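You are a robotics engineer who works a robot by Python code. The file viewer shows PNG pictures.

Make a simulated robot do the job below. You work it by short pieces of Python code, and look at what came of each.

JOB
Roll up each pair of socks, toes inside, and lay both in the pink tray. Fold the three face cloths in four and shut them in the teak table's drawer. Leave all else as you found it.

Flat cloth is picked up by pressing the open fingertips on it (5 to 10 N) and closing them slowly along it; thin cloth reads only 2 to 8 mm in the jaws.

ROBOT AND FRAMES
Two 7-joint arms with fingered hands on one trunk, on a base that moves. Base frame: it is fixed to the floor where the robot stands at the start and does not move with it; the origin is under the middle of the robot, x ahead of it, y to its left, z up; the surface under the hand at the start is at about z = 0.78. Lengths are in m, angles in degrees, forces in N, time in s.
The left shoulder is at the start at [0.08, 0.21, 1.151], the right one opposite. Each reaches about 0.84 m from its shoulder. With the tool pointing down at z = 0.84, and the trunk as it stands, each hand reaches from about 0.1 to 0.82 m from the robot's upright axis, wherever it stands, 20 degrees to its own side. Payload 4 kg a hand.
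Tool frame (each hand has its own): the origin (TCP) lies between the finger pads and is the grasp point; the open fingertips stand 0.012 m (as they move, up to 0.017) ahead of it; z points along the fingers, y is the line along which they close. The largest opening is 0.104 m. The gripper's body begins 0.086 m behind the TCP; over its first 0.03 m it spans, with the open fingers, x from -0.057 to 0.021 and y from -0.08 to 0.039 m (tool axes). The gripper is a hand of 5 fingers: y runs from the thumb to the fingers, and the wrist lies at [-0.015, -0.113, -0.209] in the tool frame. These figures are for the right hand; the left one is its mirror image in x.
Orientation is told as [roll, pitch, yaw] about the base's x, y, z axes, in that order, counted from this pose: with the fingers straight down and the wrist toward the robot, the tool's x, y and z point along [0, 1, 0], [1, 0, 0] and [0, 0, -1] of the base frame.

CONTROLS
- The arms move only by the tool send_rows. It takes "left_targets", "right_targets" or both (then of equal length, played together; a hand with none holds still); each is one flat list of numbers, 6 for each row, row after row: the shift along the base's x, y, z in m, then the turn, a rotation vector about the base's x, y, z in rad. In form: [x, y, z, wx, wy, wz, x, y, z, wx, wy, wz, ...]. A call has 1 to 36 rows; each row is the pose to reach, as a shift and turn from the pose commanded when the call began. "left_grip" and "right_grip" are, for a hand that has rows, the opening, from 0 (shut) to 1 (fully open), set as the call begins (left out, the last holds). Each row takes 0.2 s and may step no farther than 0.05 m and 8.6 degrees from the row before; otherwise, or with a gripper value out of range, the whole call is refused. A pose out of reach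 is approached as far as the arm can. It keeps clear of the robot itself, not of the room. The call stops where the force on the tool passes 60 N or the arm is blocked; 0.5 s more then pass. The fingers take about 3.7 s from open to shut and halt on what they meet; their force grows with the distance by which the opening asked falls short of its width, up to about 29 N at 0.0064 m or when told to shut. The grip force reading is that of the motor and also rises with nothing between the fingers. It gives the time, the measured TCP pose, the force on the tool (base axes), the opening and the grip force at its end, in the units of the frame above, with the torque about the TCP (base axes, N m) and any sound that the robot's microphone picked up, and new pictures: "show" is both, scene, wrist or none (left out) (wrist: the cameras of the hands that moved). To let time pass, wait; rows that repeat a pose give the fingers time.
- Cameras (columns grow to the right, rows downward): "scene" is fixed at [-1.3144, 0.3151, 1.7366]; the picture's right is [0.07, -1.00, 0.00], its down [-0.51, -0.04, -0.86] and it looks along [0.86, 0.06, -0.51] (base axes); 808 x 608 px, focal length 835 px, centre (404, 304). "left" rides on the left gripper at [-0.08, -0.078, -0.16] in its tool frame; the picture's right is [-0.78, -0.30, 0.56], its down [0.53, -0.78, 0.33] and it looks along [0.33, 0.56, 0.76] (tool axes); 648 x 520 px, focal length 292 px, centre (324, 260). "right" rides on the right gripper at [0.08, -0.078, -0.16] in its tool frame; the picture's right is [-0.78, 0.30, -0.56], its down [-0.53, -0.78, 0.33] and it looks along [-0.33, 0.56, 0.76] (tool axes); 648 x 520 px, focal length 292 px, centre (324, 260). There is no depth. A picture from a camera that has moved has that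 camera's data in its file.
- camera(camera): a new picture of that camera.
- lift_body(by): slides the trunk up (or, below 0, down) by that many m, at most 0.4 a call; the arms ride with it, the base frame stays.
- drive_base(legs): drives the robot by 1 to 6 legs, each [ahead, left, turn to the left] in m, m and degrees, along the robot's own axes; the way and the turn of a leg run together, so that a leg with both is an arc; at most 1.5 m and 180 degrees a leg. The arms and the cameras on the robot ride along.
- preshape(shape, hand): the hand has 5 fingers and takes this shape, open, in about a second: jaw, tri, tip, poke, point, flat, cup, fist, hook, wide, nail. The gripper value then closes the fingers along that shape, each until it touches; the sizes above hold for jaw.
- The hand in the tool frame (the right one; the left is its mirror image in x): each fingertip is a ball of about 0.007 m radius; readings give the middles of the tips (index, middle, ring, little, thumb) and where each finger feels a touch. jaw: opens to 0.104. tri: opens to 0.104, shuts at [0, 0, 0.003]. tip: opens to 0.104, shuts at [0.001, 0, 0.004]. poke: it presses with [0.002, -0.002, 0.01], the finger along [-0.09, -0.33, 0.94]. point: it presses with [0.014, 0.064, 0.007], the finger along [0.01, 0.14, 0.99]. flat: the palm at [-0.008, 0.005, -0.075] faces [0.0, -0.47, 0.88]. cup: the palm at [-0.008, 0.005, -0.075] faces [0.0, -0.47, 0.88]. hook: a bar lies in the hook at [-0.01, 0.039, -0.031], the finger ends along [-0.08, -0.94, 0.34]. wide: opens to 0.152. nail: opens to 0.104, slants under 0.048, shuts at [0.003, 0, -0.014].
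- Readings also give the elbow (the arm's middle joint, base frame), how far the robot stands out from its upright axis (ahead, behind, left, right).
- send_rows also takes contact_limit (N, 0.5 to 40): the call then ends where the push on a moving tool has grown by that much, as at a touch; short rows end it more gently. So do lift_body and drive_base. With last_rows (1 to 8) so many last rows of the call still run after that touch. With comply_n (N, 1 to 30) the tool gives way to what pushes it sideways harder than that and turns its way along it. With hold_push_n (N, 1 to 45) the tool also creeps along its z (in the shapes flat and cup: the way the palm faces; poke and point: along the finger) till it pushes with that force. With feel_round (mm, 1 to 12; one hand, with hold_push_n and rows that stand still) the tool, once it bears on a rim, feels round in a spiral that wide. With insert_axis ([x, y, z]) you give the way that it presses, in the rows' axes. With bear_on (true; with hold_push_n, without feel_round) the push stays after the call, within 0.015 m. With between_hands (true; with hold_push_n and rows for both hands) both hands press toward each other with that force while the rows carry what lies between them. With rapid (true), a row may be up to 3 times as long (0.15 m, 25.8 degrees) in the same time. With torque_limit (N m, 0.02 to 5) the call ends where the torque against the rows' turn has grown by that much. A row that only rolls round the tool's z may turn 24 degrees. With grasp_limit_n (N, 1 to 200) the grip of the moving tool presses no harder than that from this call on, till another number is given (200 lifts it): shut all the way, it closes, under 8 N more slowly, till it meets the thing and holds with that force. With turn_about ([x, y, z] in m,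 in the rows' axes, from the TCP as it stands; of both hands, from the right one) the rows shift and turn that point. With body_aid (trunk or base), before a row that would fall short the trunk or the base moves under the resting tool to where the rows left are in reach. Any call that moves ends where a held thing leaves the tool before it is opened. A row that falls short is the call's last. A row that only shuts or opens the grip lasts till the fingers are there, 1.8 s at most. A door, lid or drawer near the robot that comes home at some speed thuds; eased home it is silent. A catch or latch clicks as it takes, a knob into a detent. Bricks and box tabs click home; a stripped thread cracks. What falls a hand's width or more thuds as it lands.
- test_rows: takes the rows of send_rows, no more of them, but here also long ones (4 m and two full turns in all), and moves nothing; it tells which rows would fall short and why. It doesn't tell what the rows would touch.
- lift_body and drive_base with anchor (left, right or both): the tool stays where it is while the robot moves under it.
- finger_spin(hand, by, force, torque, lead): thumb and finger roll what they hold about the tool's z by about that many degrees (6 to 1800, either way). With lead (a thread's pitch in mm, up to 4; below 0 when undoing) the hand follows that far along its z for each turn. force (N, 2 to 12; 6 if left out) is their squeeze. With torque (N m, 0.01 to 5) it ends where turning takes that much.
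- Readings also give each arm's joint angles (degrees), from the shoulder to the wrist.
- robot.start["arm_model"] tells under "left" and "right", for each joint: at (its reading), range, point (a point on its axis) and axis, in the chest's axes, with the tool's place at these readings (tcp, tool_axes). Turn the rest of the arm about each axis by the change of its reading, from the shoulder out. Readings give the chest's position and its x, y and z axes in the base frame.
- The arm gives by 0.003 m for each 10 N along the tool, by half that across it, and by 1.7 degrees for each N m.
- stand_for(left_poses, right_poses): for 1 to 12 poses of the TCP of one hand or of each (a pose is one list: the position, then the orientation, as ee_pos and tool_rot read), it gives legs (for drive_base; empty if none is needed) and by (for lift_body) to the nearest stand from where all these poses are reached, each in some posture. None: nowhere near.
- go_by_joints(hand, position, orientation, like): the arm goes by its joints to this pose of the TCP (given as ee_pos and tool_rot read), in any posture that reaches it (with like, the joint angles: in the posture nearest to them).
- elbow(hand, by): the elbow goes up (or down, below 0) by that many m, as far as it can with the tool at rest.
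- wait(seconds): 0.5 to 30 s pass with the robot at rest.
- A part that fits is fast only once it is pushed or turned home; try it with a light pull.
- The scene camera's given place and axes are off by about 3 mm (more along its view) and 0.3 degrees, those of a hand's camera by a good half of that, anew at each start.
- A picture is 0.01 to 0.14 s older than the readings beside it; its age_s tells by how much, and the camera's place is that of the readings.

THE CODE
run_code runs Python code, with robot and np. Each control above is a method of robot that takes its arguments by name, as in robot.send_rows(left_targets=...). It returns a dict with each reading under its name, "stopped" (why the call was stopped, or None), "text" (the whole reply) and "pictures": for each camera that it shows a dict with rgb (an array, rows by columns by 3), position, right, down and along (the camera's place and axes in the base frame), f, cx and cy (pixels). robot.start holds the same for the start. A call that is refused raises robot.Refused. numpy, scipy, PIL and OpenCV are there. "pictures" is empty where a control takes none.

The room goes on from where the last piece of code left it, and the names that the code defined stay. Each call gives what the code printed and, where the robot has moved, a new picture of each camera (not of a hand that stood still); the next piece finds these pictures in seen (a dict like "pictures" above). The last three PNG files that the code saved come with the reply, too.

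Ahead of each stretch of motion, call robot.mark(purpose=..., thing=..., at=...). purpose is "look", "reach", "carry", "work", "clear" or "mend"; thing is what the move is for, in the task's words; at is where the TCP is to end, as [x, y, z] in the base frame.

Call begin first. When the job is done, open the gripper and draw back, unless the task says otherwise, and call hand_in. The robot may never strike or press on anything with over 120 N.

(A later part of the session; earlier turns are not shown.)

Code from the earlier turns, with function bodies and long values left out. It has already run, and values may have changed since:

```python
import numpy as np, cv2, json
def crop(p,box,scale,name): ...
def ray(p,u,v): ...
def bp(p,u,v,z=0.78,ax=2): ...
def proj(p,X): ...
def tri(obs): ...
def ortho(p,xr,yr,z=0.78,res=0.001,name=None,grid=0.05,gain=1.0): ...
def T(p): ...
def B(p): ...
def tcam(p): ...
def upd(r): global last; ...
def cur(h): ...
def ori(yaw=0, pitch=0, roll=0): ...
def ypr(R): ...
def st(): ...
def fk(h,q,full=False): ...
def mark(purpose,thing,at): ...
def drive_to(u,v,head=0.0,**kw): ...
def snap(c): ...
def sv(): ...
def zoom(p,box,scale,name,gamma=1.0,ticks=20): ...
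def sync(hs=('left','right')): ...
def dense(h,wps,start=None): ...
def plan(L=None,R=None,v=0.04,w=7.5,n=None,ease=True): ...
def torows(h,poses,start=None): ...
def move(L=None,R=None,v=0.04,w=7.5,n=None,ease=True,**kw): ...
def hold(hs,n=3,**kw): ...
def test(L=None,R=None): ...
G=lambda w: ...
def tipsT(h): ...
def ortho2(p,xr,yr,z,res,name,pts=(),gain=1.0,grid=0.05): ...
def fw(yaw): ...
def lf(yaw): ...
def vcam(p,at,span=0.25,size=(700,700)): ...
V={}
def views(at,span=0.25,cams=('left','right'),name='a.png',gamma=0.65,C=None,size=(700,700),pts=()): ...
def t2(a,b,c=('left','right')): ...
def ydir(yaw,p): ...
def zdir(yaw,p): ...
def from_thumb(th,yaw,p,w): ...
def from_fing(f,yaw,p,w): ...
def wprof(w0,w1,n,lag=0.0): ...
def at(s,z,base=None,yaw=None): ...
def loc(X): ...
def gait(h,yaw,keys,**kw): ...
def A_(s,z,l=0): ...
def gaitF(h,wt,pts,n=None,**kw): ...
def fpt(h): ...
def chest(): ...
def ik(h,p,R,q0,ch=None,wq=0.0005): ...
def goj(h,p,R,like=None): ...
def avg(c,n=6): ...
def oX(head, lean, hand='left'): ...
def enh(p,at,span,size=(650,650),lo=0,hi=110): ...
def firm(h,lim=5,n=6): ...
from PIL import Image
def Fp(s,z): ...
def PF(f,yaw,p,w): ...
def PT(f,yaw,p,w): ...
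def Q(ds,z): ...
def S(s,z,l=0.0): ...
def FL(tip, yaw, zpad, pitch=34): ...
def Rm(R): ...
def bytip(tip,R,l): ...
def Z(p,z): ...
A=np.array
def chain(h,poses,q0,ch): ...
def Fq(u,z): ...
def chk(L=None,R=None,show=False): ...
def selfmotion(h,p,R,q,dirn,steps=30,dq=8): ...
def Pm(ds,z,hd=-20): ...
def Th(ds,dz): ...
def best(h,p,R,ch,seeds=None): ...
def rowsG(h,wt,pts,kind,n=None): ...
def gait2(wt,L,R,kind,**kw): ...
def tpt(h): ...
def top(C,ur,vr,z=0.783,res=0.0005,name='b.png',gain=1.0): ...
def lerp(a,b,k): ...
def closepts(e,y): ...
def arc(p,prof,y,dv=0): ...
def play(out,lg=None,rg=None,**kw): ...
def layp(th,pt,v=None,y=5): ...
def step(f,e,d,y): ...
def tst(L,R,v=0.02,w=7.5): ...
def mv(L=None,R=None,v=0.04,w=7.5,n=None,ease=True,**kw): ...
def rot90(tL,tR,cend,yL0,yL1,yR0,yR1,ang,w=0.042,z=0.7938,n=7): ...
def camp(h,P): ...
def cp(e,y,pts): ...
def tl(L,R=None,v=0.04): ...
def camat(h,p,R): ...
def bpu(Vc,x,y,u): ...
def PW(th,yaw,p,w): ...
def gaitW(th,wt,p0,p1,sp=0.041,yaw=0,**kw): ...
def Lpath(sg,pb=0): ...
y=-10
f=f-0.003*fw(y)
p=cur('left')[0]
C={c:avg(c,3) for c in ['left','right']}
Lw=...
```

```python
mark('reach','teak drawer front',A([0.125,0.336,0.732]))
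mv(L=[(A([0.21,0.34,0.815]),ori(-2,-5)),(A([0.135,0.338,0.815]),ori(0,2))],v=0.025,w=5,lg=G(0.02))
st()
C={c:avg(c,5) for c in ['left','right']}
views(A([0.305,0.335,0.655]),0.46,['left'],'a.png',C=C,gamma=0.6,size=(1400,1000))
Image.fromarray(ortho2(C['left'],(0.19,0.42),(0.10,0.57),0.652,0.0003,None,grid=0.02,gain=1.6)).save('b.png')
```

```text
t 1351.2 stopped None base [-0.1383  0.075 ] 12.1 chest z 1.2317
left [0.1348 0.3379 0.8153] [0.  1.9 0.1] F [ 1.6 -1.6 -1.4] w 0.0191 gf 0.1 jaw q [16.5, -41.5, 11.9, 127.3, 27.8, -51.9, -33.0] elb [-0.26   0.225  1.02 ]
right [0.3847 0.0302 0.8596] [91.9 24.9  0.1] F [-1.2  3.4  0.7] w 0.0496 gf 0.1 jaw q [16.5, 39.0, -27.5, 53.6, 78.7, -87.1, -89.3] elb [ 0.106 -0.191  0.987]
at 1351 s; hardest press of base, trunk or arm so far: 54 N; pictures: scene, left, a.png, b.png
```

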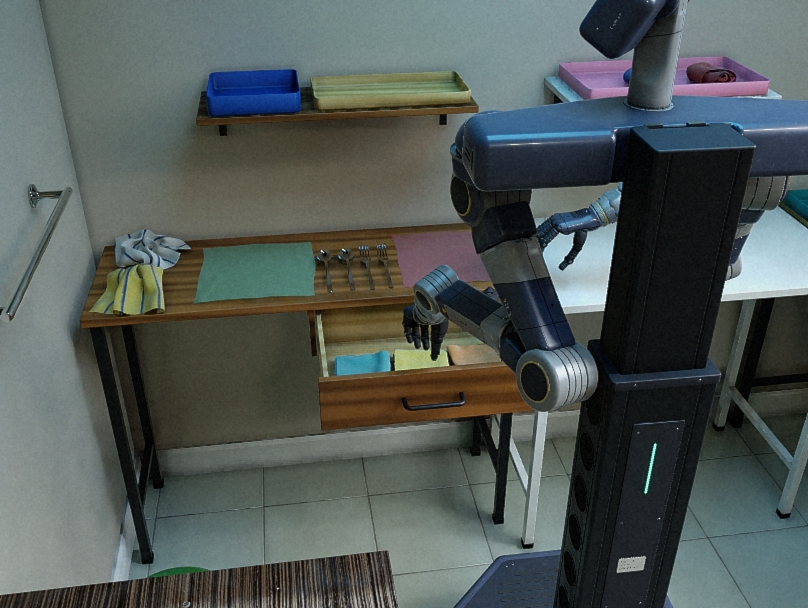

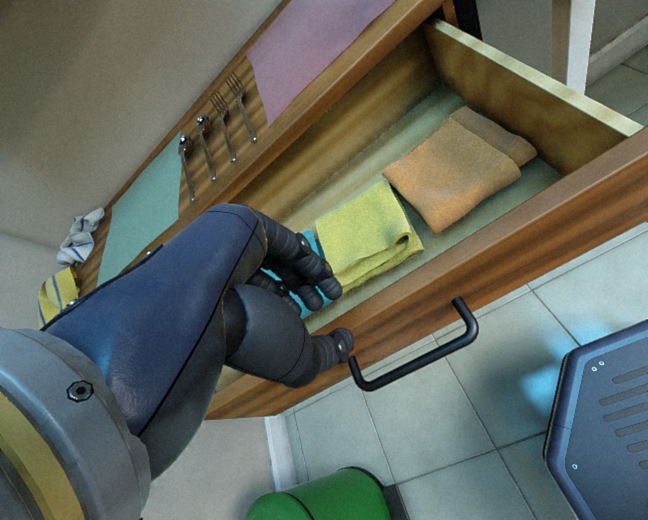

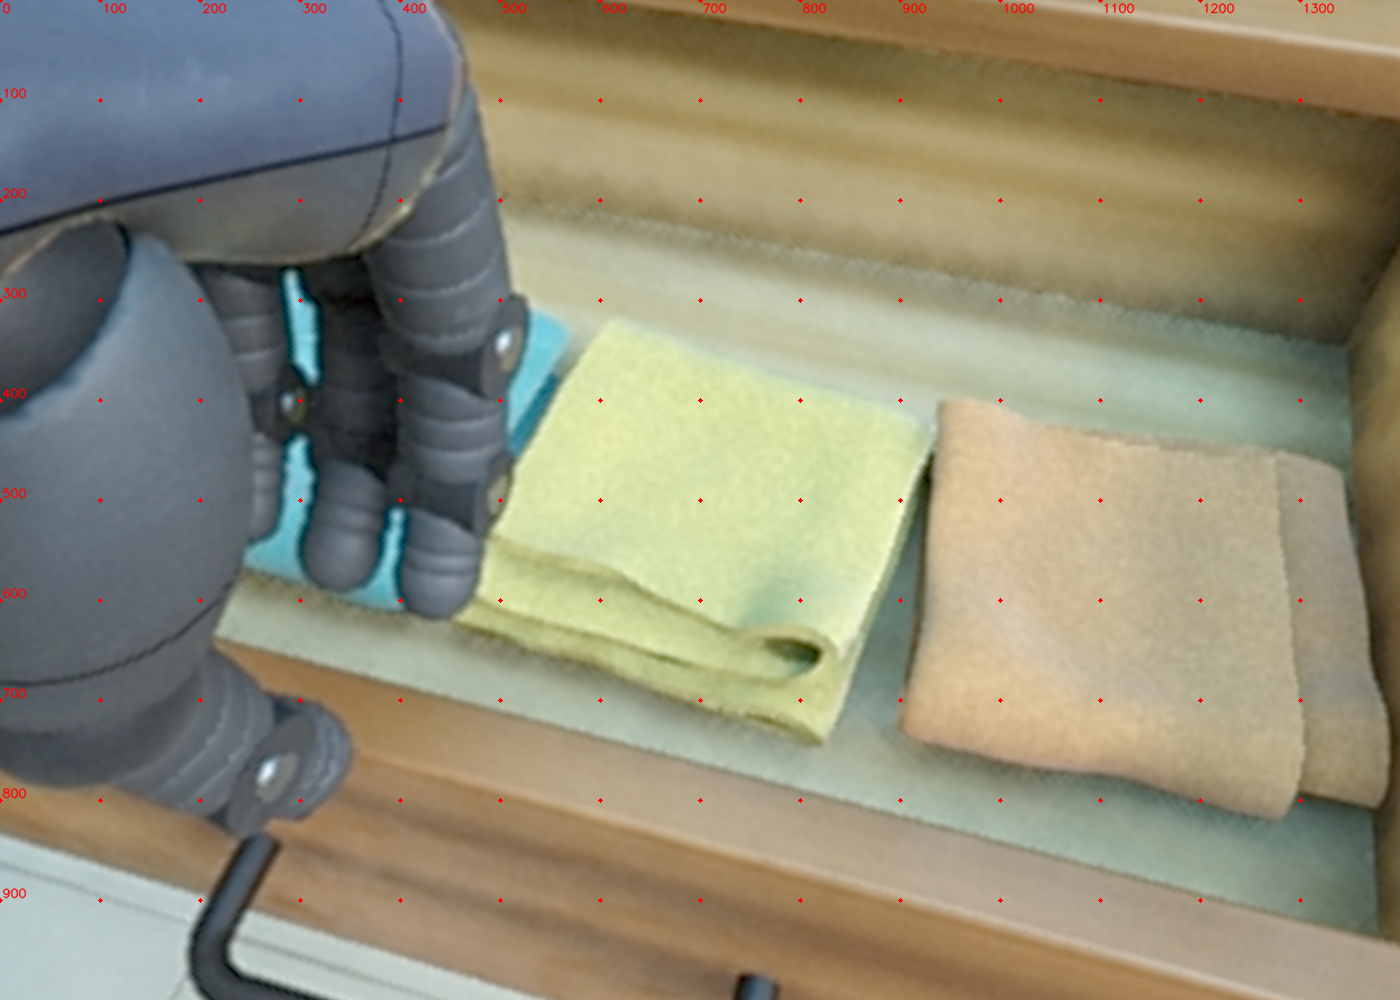

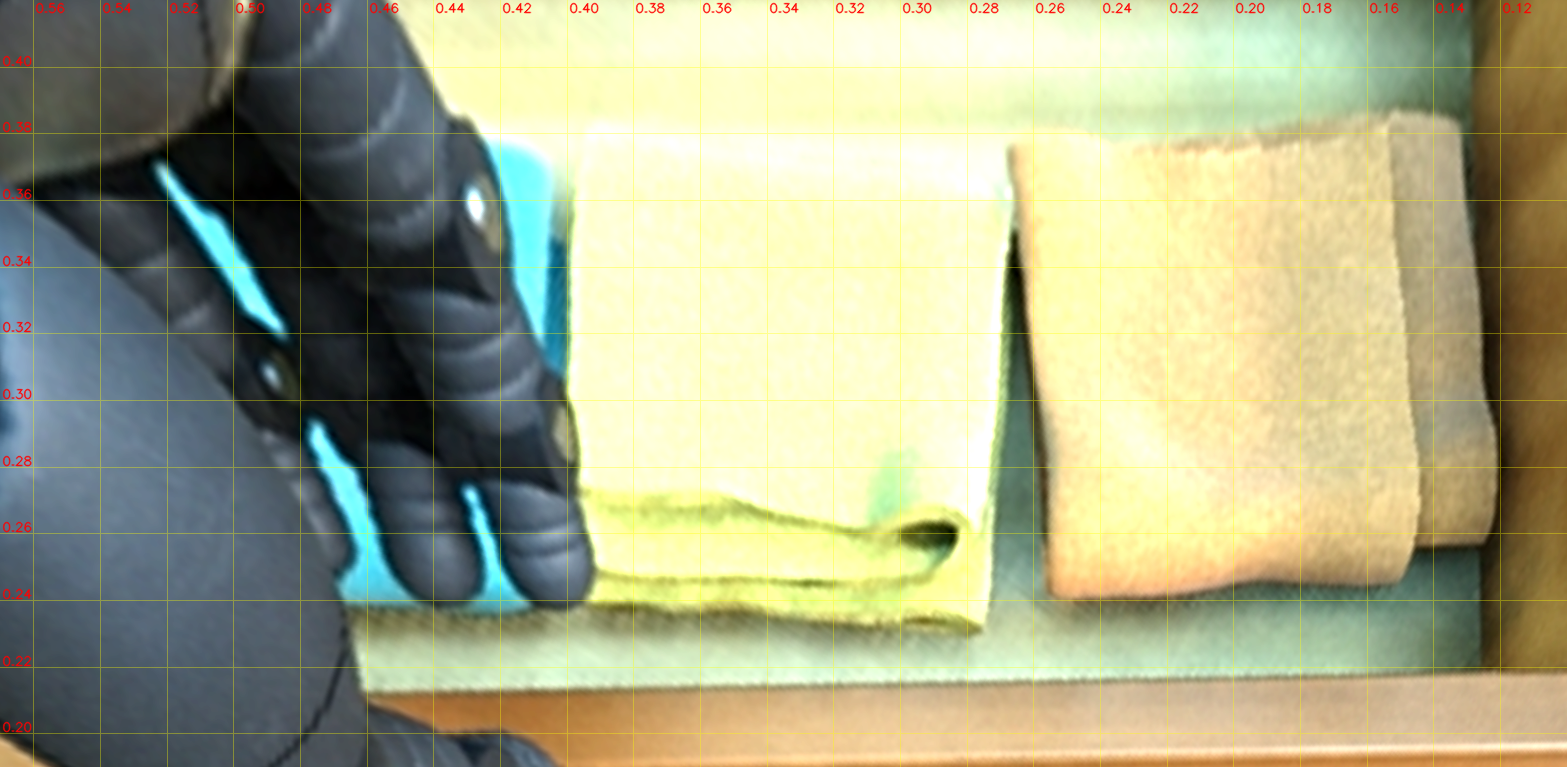

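```python
mv(L=[(A([0.108,0.336,0.80]),ori(0,12)),(A([0.104,0.336,0.76]),ori(0,22)),(A([0.122,0.336,0.734]),ori(0,28))],v=0.02,w=5,lg=0.0,grasp_limit_n=15)
st();print(tipsT('left'))
mark('work','teak drawer, shut',A([0.387,0.336,0.732]))
r=mv(L=[(A([0.14,0.336,0.733]),ori(0,30)),(A([0.25,0.336,0.732]),ori(0,38)),(A([0.365,0.336,0.732]),ori(0,45))],v=0.014,w=4)
st();print(tipsT('left'));print(r['text'][-500:])
C={c:avg(c,3) for c in ['left','right']}
views(A([0.385,0.30,0.74]),0.3,['left','right'],'a.png',C=C,gamma=0.6);
```

```text
t 1353.5 stopped None base [-0.1383  0.075 ] 12.1 chest z 1.2318
left [0.122  0.3355 0.733 ] [-0.1 27.8 -0.1] F [-1.6 -0.6  0.9] w 0.0 gf 2.8 jaw q [-41.1, -56.7, 6.7, 95.8, 63.7, 34.7, -35.2] elb [-0.252  0.46   1.084]
right [0.3845 0.0305 0.8596] [91.9 24.8  0.1] F [-0.1  3.1  0.4] w 0.0496 gf 0.1 jaw q [16.5, 39.0, -27.5, 53.5, 78.7, -87.0, -89.3] elb [ 0.106 -0.191  0.988]
[[0.1287 0.3302 0.731 ]
 [0.1266 0.3463 0.7313]
 [0.1259 0.3639 0.735 ]
 [0.1216 0.3792 0.747 ]
 [0.1188 0.3356 0.7278]]
  > left_touch: [[-0.003, 0.0013, 0.0079], [0.0117, 0.0167, -0.002], [0.0306, 0.0198, -0.0054], -, -] | hardest press of base, trunk or arm so far: 54 N | stops so far: 1
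t 1359.2 stopped None base [-0.1383  0.075 ] 12.1 chest z 1.2317
left [0.3609 0.3373 0.731 ] [ 0.5 45.  -0.2] F [-16.2   2.3   1.2] w 0.0 gf 2.4 jaw q [-74.5, -25.6, 48.1, 67.7, 52.3, 32.5, -22.3] elb [-0.107  0.422  0.967]
right [0.3839 0.0309 0.86  ] [91.9 24.8  0. ] F [-0.1  2.9  1.1] w 0.0496 gf 0.1 jaw q [16.5, 39.1, -27.5, 53.4, 78.8, -87.0, -89.4] elb [ 0.106 -0.191  0.988]
[[0.365  0.3309 0.73  ]
 [0.3581 0.3484 0.7286]
 [0.3608 0.3648 0.7325]
 [0.356  0.3809 0.7442]
 [0.3564 0.3369 0.7229]]
34, 0.0022]]
right_joint angles: [16.5, 39.1, -27.5, 53.4, 78.8, -87.0, -89.4]
right_elbow: [0.145, -0.164, 0.988]
left joints allow a turn about the tool's z of: [80.0, -310.0]
trunk travel left (down, up): [-0.607, 0.233]
robot x, y, heading: [-0.1512, 0.0435, 12.1]
stands out: [0.58, 0.27, 0.41, 0.33]
chest position: [-0.1506, 0.0487, 1.2317]
chest axes: [[0.9782, 0.2074, -0.0001], [-0.2074, 0.9782, -0.0007], [0.0, 0.0007, 1.0]]
hardest press of base, trunk or arm so far: 54 N
stops so far: 1
at 1359 s; hardest press of base, trunk or arm so far: 54 N; pictures: scene, left, a.png
```

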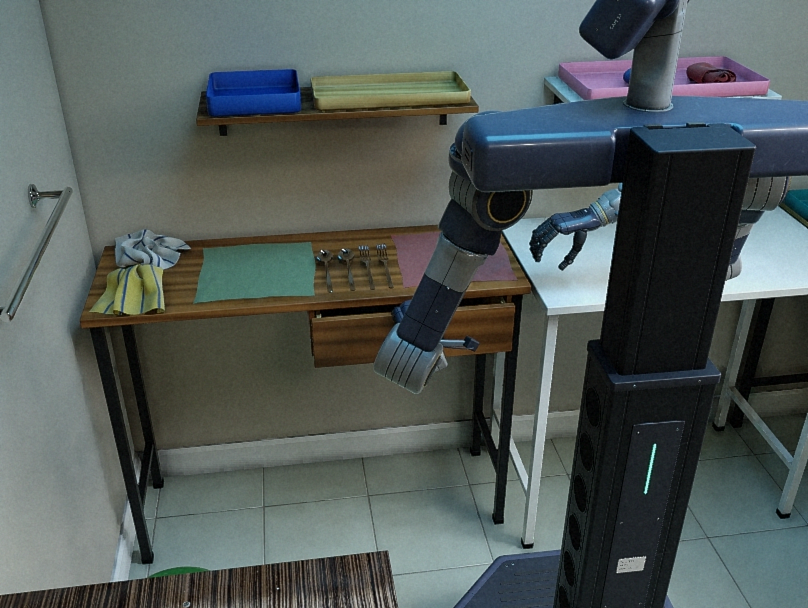

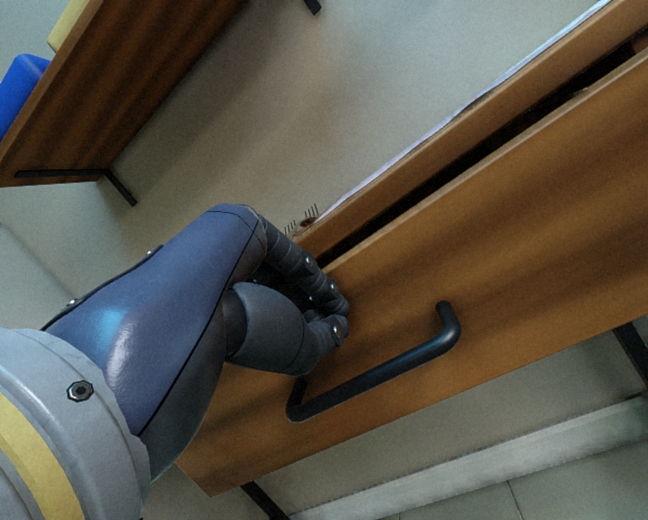

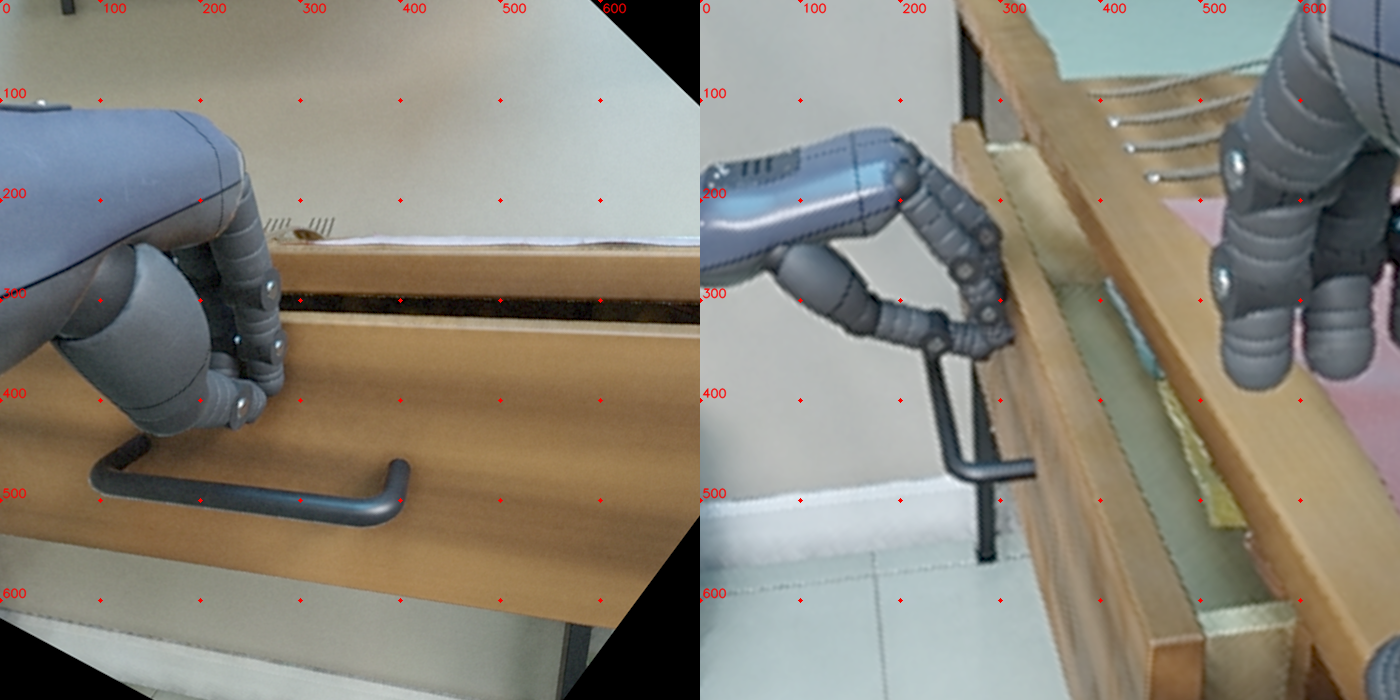

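```python
r=move(L=[(A([0.404,0.336,0.732]),ori(0,46))],v=0.004,w=4,ease=False,contact_limit=9)
st();print(tipsT('left'));print(r['text'][:700])
C={c:avg(c,3) for c in ['left','right']}
views(A([0.40,0.28,0.74]),0.3,['left','right'],'a.png',C=C,gamma=0.6);
```

```text
> left_touch: [[-0.0027, 0.0008, 0.0079], [0.0121, 0.0176, -0.003], [0.0285, 0.0207, -0.0043], -, -] | heard: thud | hardest press of base, trunk or arm so far: 54 N | stops so far: 1 | stopped in row 10 (left hand): the force on the tool changed by as much as was asked; the commanded pose now lies on the row's line, as far along as the tool got
t 1361.7 stopped stopped in row 10 (left hand): the force on the tool changed by as much as was asked; the commanded pose now lies on the row's line, as far along as the tool got base [-0.1381  0.0749] 12.0 chest z 1.2317
left [0.3873 0.3372 0.731 ] [ 0.9 45.9 -0.3] F [-12.7   0.    2. ] w 0.0 gf 2.6 jaw q [-82.7, -22.7, 58.1, 63.5, 49.0, 31.6, -19.9] elb [-0.087  0.411  0.959]
right [0.384  0.0306 0.8601] [91.9 24.8  0. ] F [-1.4  2.9  1.1] w 0.0496 gf 0.1 jaw q [16.5, 39.0, -27.5, 53.4, 78.8, -87.0, -89.3] elb [ 0.106 -0.191  0.988]
[[0.3915 0.3308 0.73  ]
 [0.3851 0.3481 0.7287]
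 [0.3882 0.364  0.7325]
 [0.3819 0.3808 0.7441]
 [0.3829 0.3368 0.7229]]
clock: 1361.7
left_ee_pos: [0.3059, 0.4125, 0.731]
left_tool_rot: [-0.3, -45.9, 13.3]
left_wrist_force: [-12.4, -2.7, 2.0]
left_moment: [0.02, -0.06, 0.31]
left_width: 0.0
left_grasp_force: 2.6
left_shape: jaw
left_fingertips: [[-0.0064, 0.0021, 0.0036], [0.0109, -0.0031, 0.0001], [0.0268, 0.002, -0.0003], [0.0436, 0.0061, -0.0127], [-0.0003, -0.0089, 0.0025]]
left_touch: [[-0.0027, 0.0008, 0.0079], [0.0121, 0.0176, -0.003], [0.0285, 0.0207, -0.0043], -, -]
left_joint angles: [-82.7, -22.7, 58.1, 63.5, 49.0, 31.6, -19.9]
left_elbow: [-0.173, 0.383, 0.959]
right_ee_pos: [0.3685, 0.1123, 0.8601]
right_tool_rot: [0.0, -24.8, 104.3]
right_wrist_force: [-2.0, 2.5, 1.1]
right_moment: [-0.42, -0.18
at 1362 s; hardest press of base, trunk or arm so far: 54 N; pictures: scene, left, a.png
```

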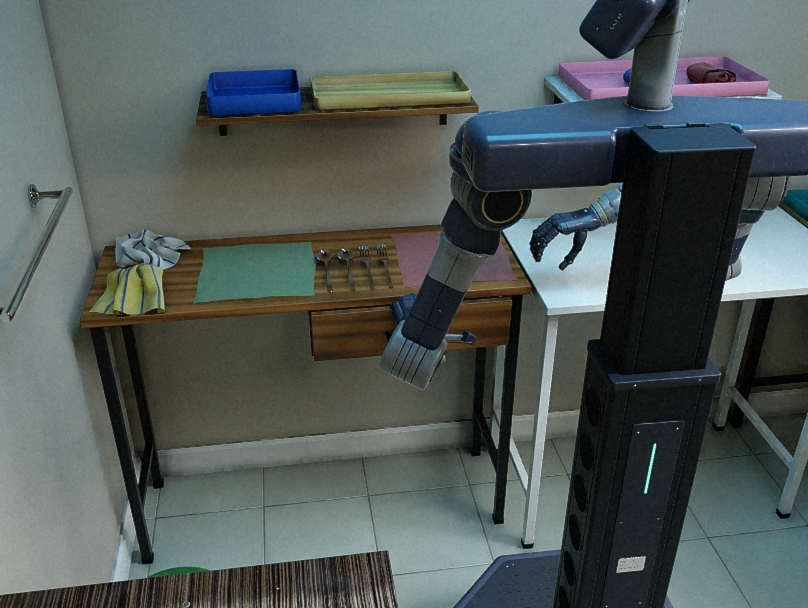

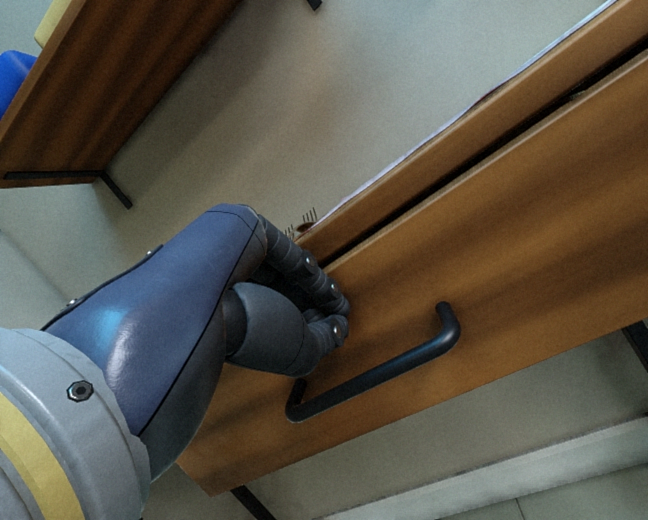

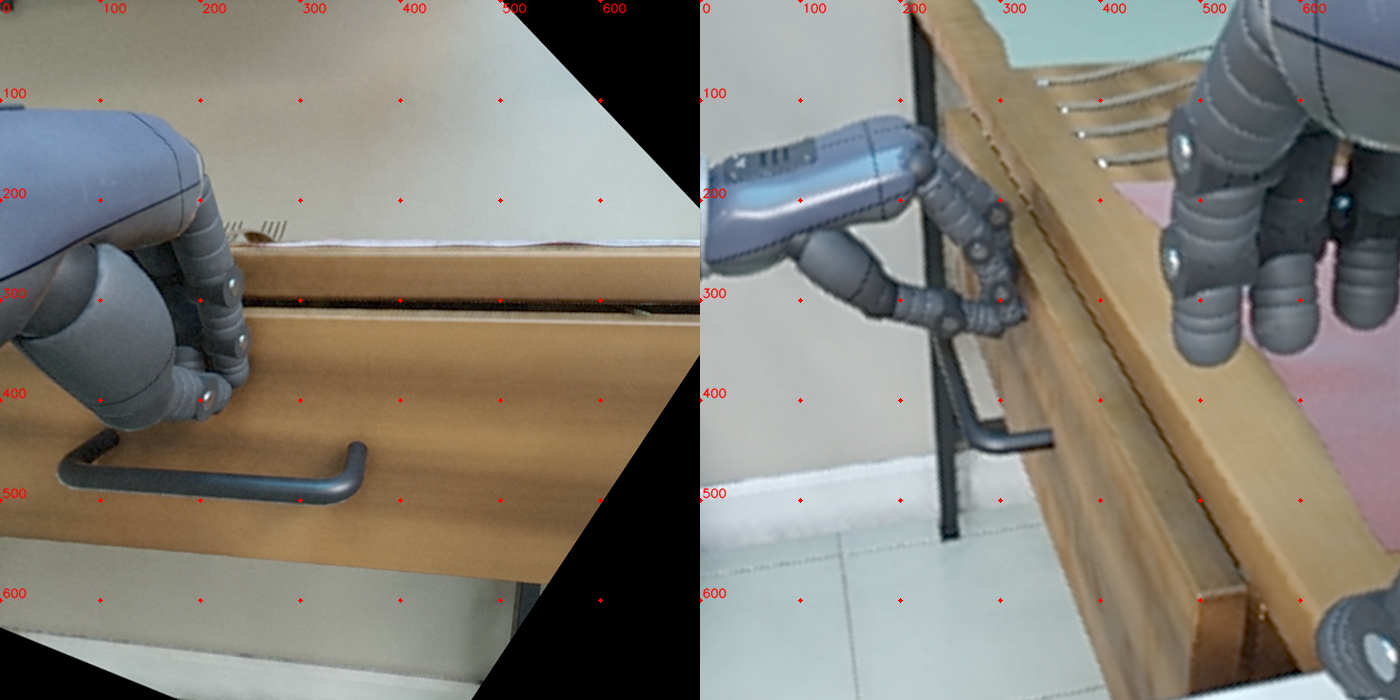

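```python
sync()
mark('clear','teak drawer',A([0.24,0.34,0.86]))
Lw=[(A([0.335,0.336,0.74]),ori(0,44)),(A([0.28,0.338,0.79]),ori(0,36)),(A([0.25,0.34,0.87]),ori(0,25))]
Rw=[(A([0.38,0.01,0.875]),ori(86,24)),(A([0.35,-0.07,0.905]),ori(62,20)),(A([0.30,-0.16,0.93]),ori(30,15))]
mv(L=Lw[:1],v=0.02,w=5)
mv(L=Lw[1:]+[(A([0.245,0.34,0.90]),ori(0,20))],R=Rw,v=0.025,w=6,lg=1.0,rg=1.0,grasp_limit_n=200)
st()
C={c:avg(c,5) for c in ['scene','left','right']}
s0=robot.start['pictures']['scene']['rgb'].astype(np.uint8);s1=C['scene']['rgb'].astype(np.uint8)
Image.fromarray(np.hstack([s0,s1])).save('a.png')
crop=lambda im:cv2.resize(im[200:400,60:560],None,fx=3,fy=3,interpolation=cv2.INTER_CUBIC)
Image.fromarray(np.vstack([crop(s0),crop(s1)])).save('b.png')
```

```text
t 1367.4 stopped None base [-0.1383  0.075 ] 12.1 chest z 1.2314
left [0.2484 0.3389 0.9011] [-0.7 19.9  0.1] F [ 1.  -0.5 -1.8] w 0.0983 gf 0.1 jaw q [8.6, -26.0, 14.1, 128.9, 28.2, -50.4, -25.8] elb [-0.202  0.263  0.97 ]
right [ 0.3003 -0.1603  0.9299] [29.7 15.2  0.1] F [1.1 3.5 0.1] w 0.1018 gf 0.0 jaw q [44.3, 5.5, -16.6, 115.7, 43.4, -86.9, -46.1] elb [-0.056 -0.142  0.931]
at 1367 s; hardest press of base, trunk or arm so far: 54 N; pictures: scene, right, left, a.png, b.png
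```

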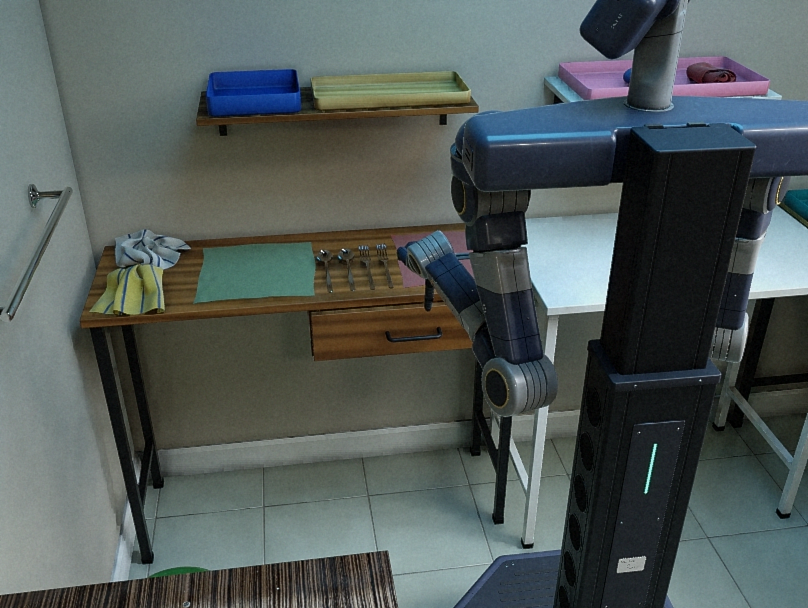

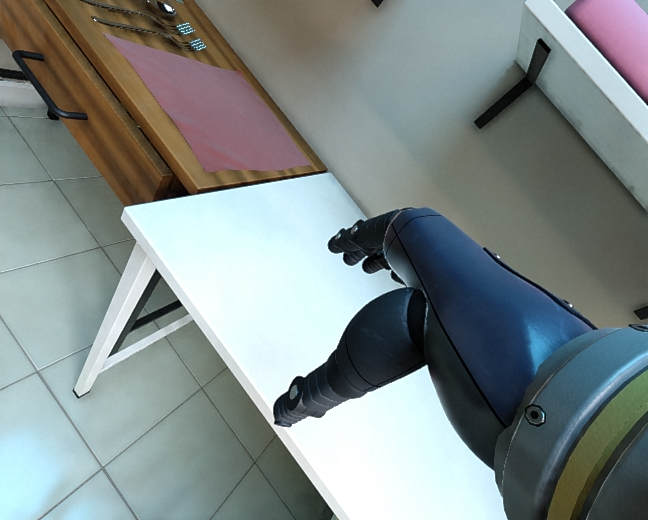

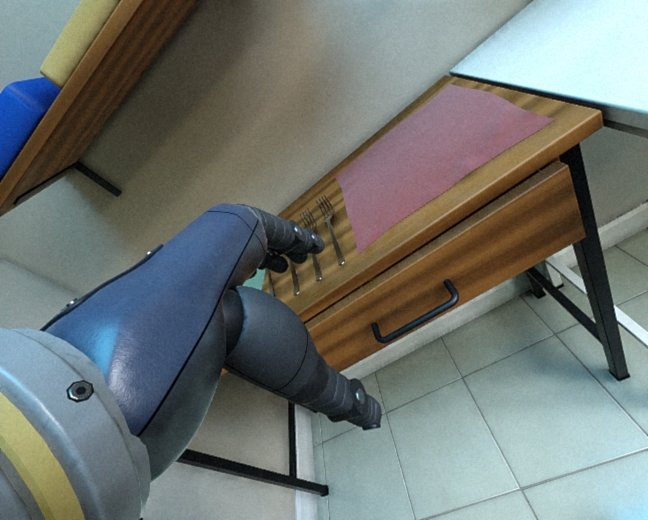

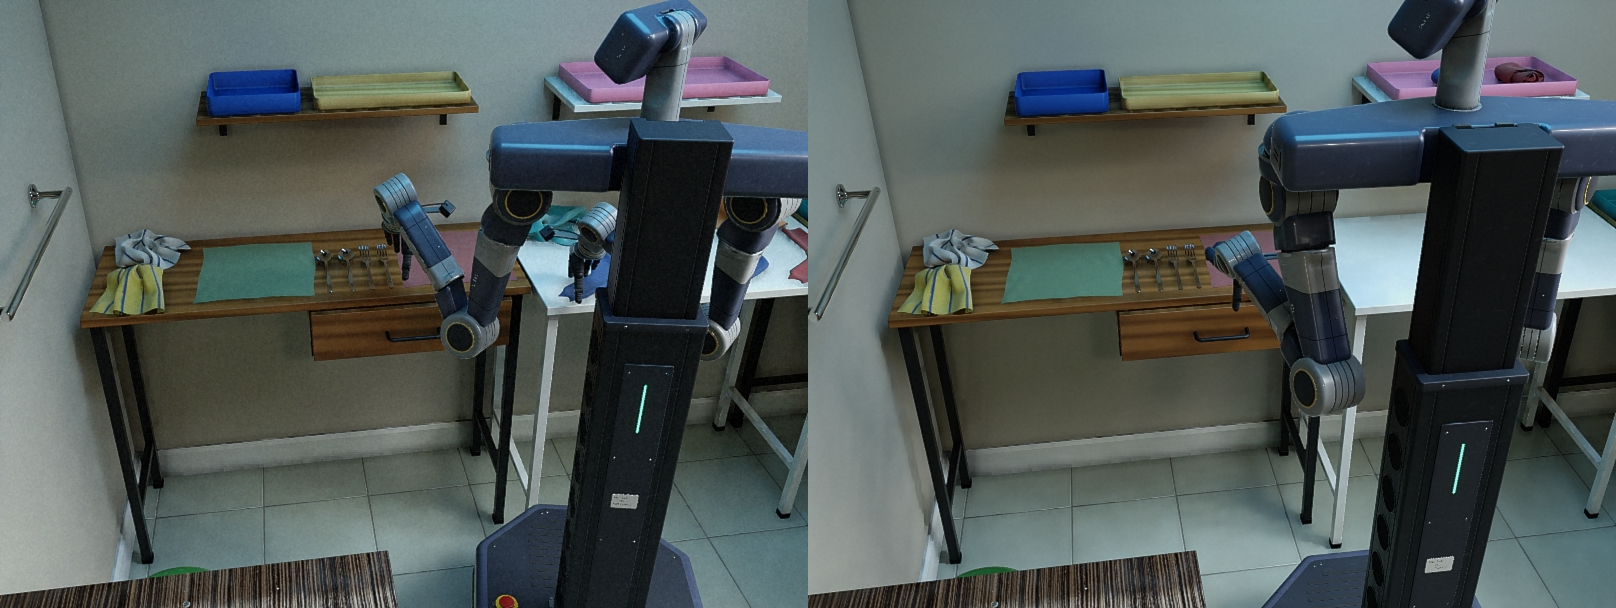

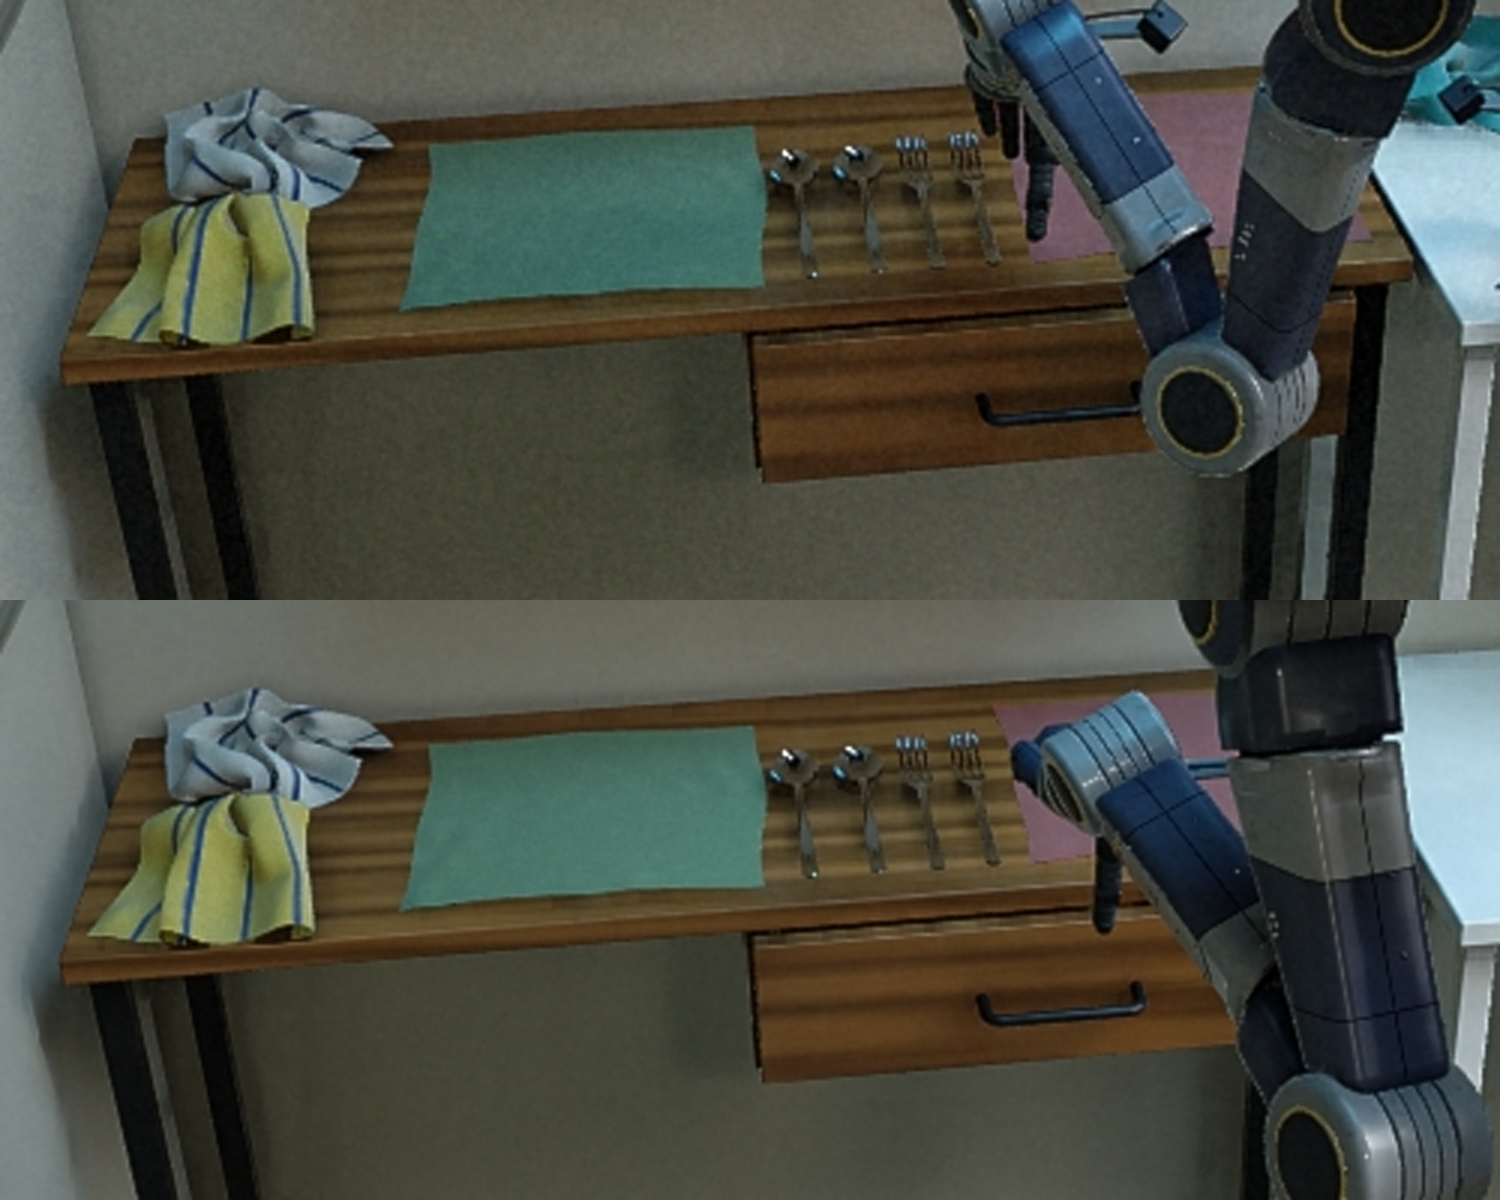

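```python
crop=lambda im:cv2.resize((255*(im[35:125,535:805]/255.)**0.75).astype(np.uint8),None,fx=5,fy=5,interpolation=cv2.INTER_CUBIC)
Image.fromarray(np.vstack([crop(s0),crop(s1)])).save('a.png')
def sh(box):
    x0,y0,x1,y1=box
    a=cv2.cvtColor(s0[y0:y1,x0:x1],cv2.COLOR_RGB2GRAY).astype(np.float32);b=cv2.cvtColor(s1[y0:y1,x0:x1],cv2.COLOR_RGB2GRAY).astype(np.float32)
    return np.round(cv2.phaseCorrelate(a,b,cv2.createHanningWindow((x1-x0,y1-y0),cv2.CV_32F))[0],2)
print('drawer front',sh((300,316,420,372)),'cutlery',sh((305,238,380,298)),'tray end',sh((738,50,790,98)))
```

```text
drawer front [-0.09 -0.07] cutlery [0.51 0.04] tray end [-0.04  0.19]
at 1367 s; hardest press of base, trunk or arm so far: 54 N; pictures: a.png
```

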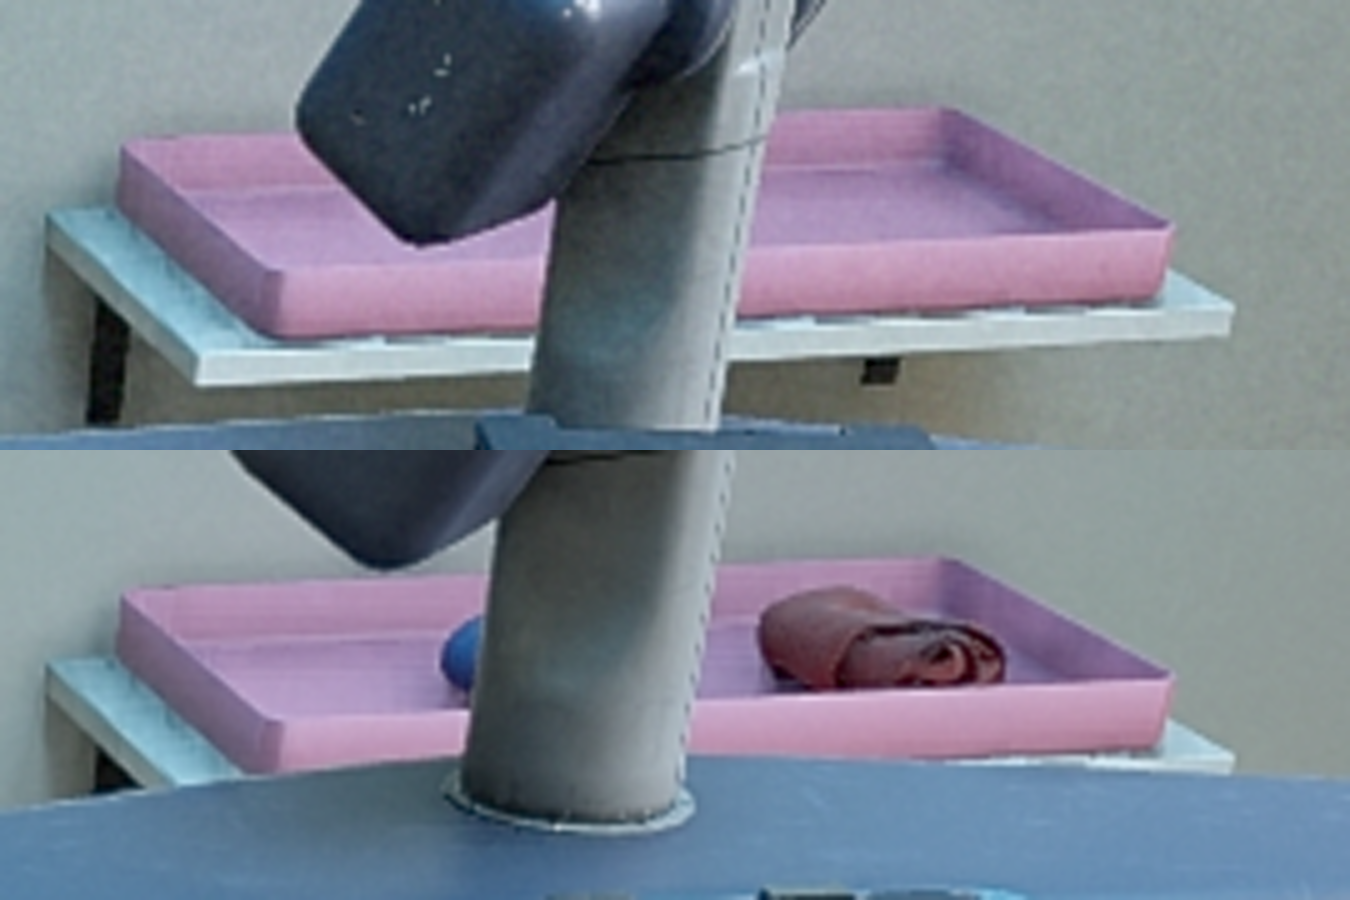

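Request:
hand_in()

```text
Handed in.
```

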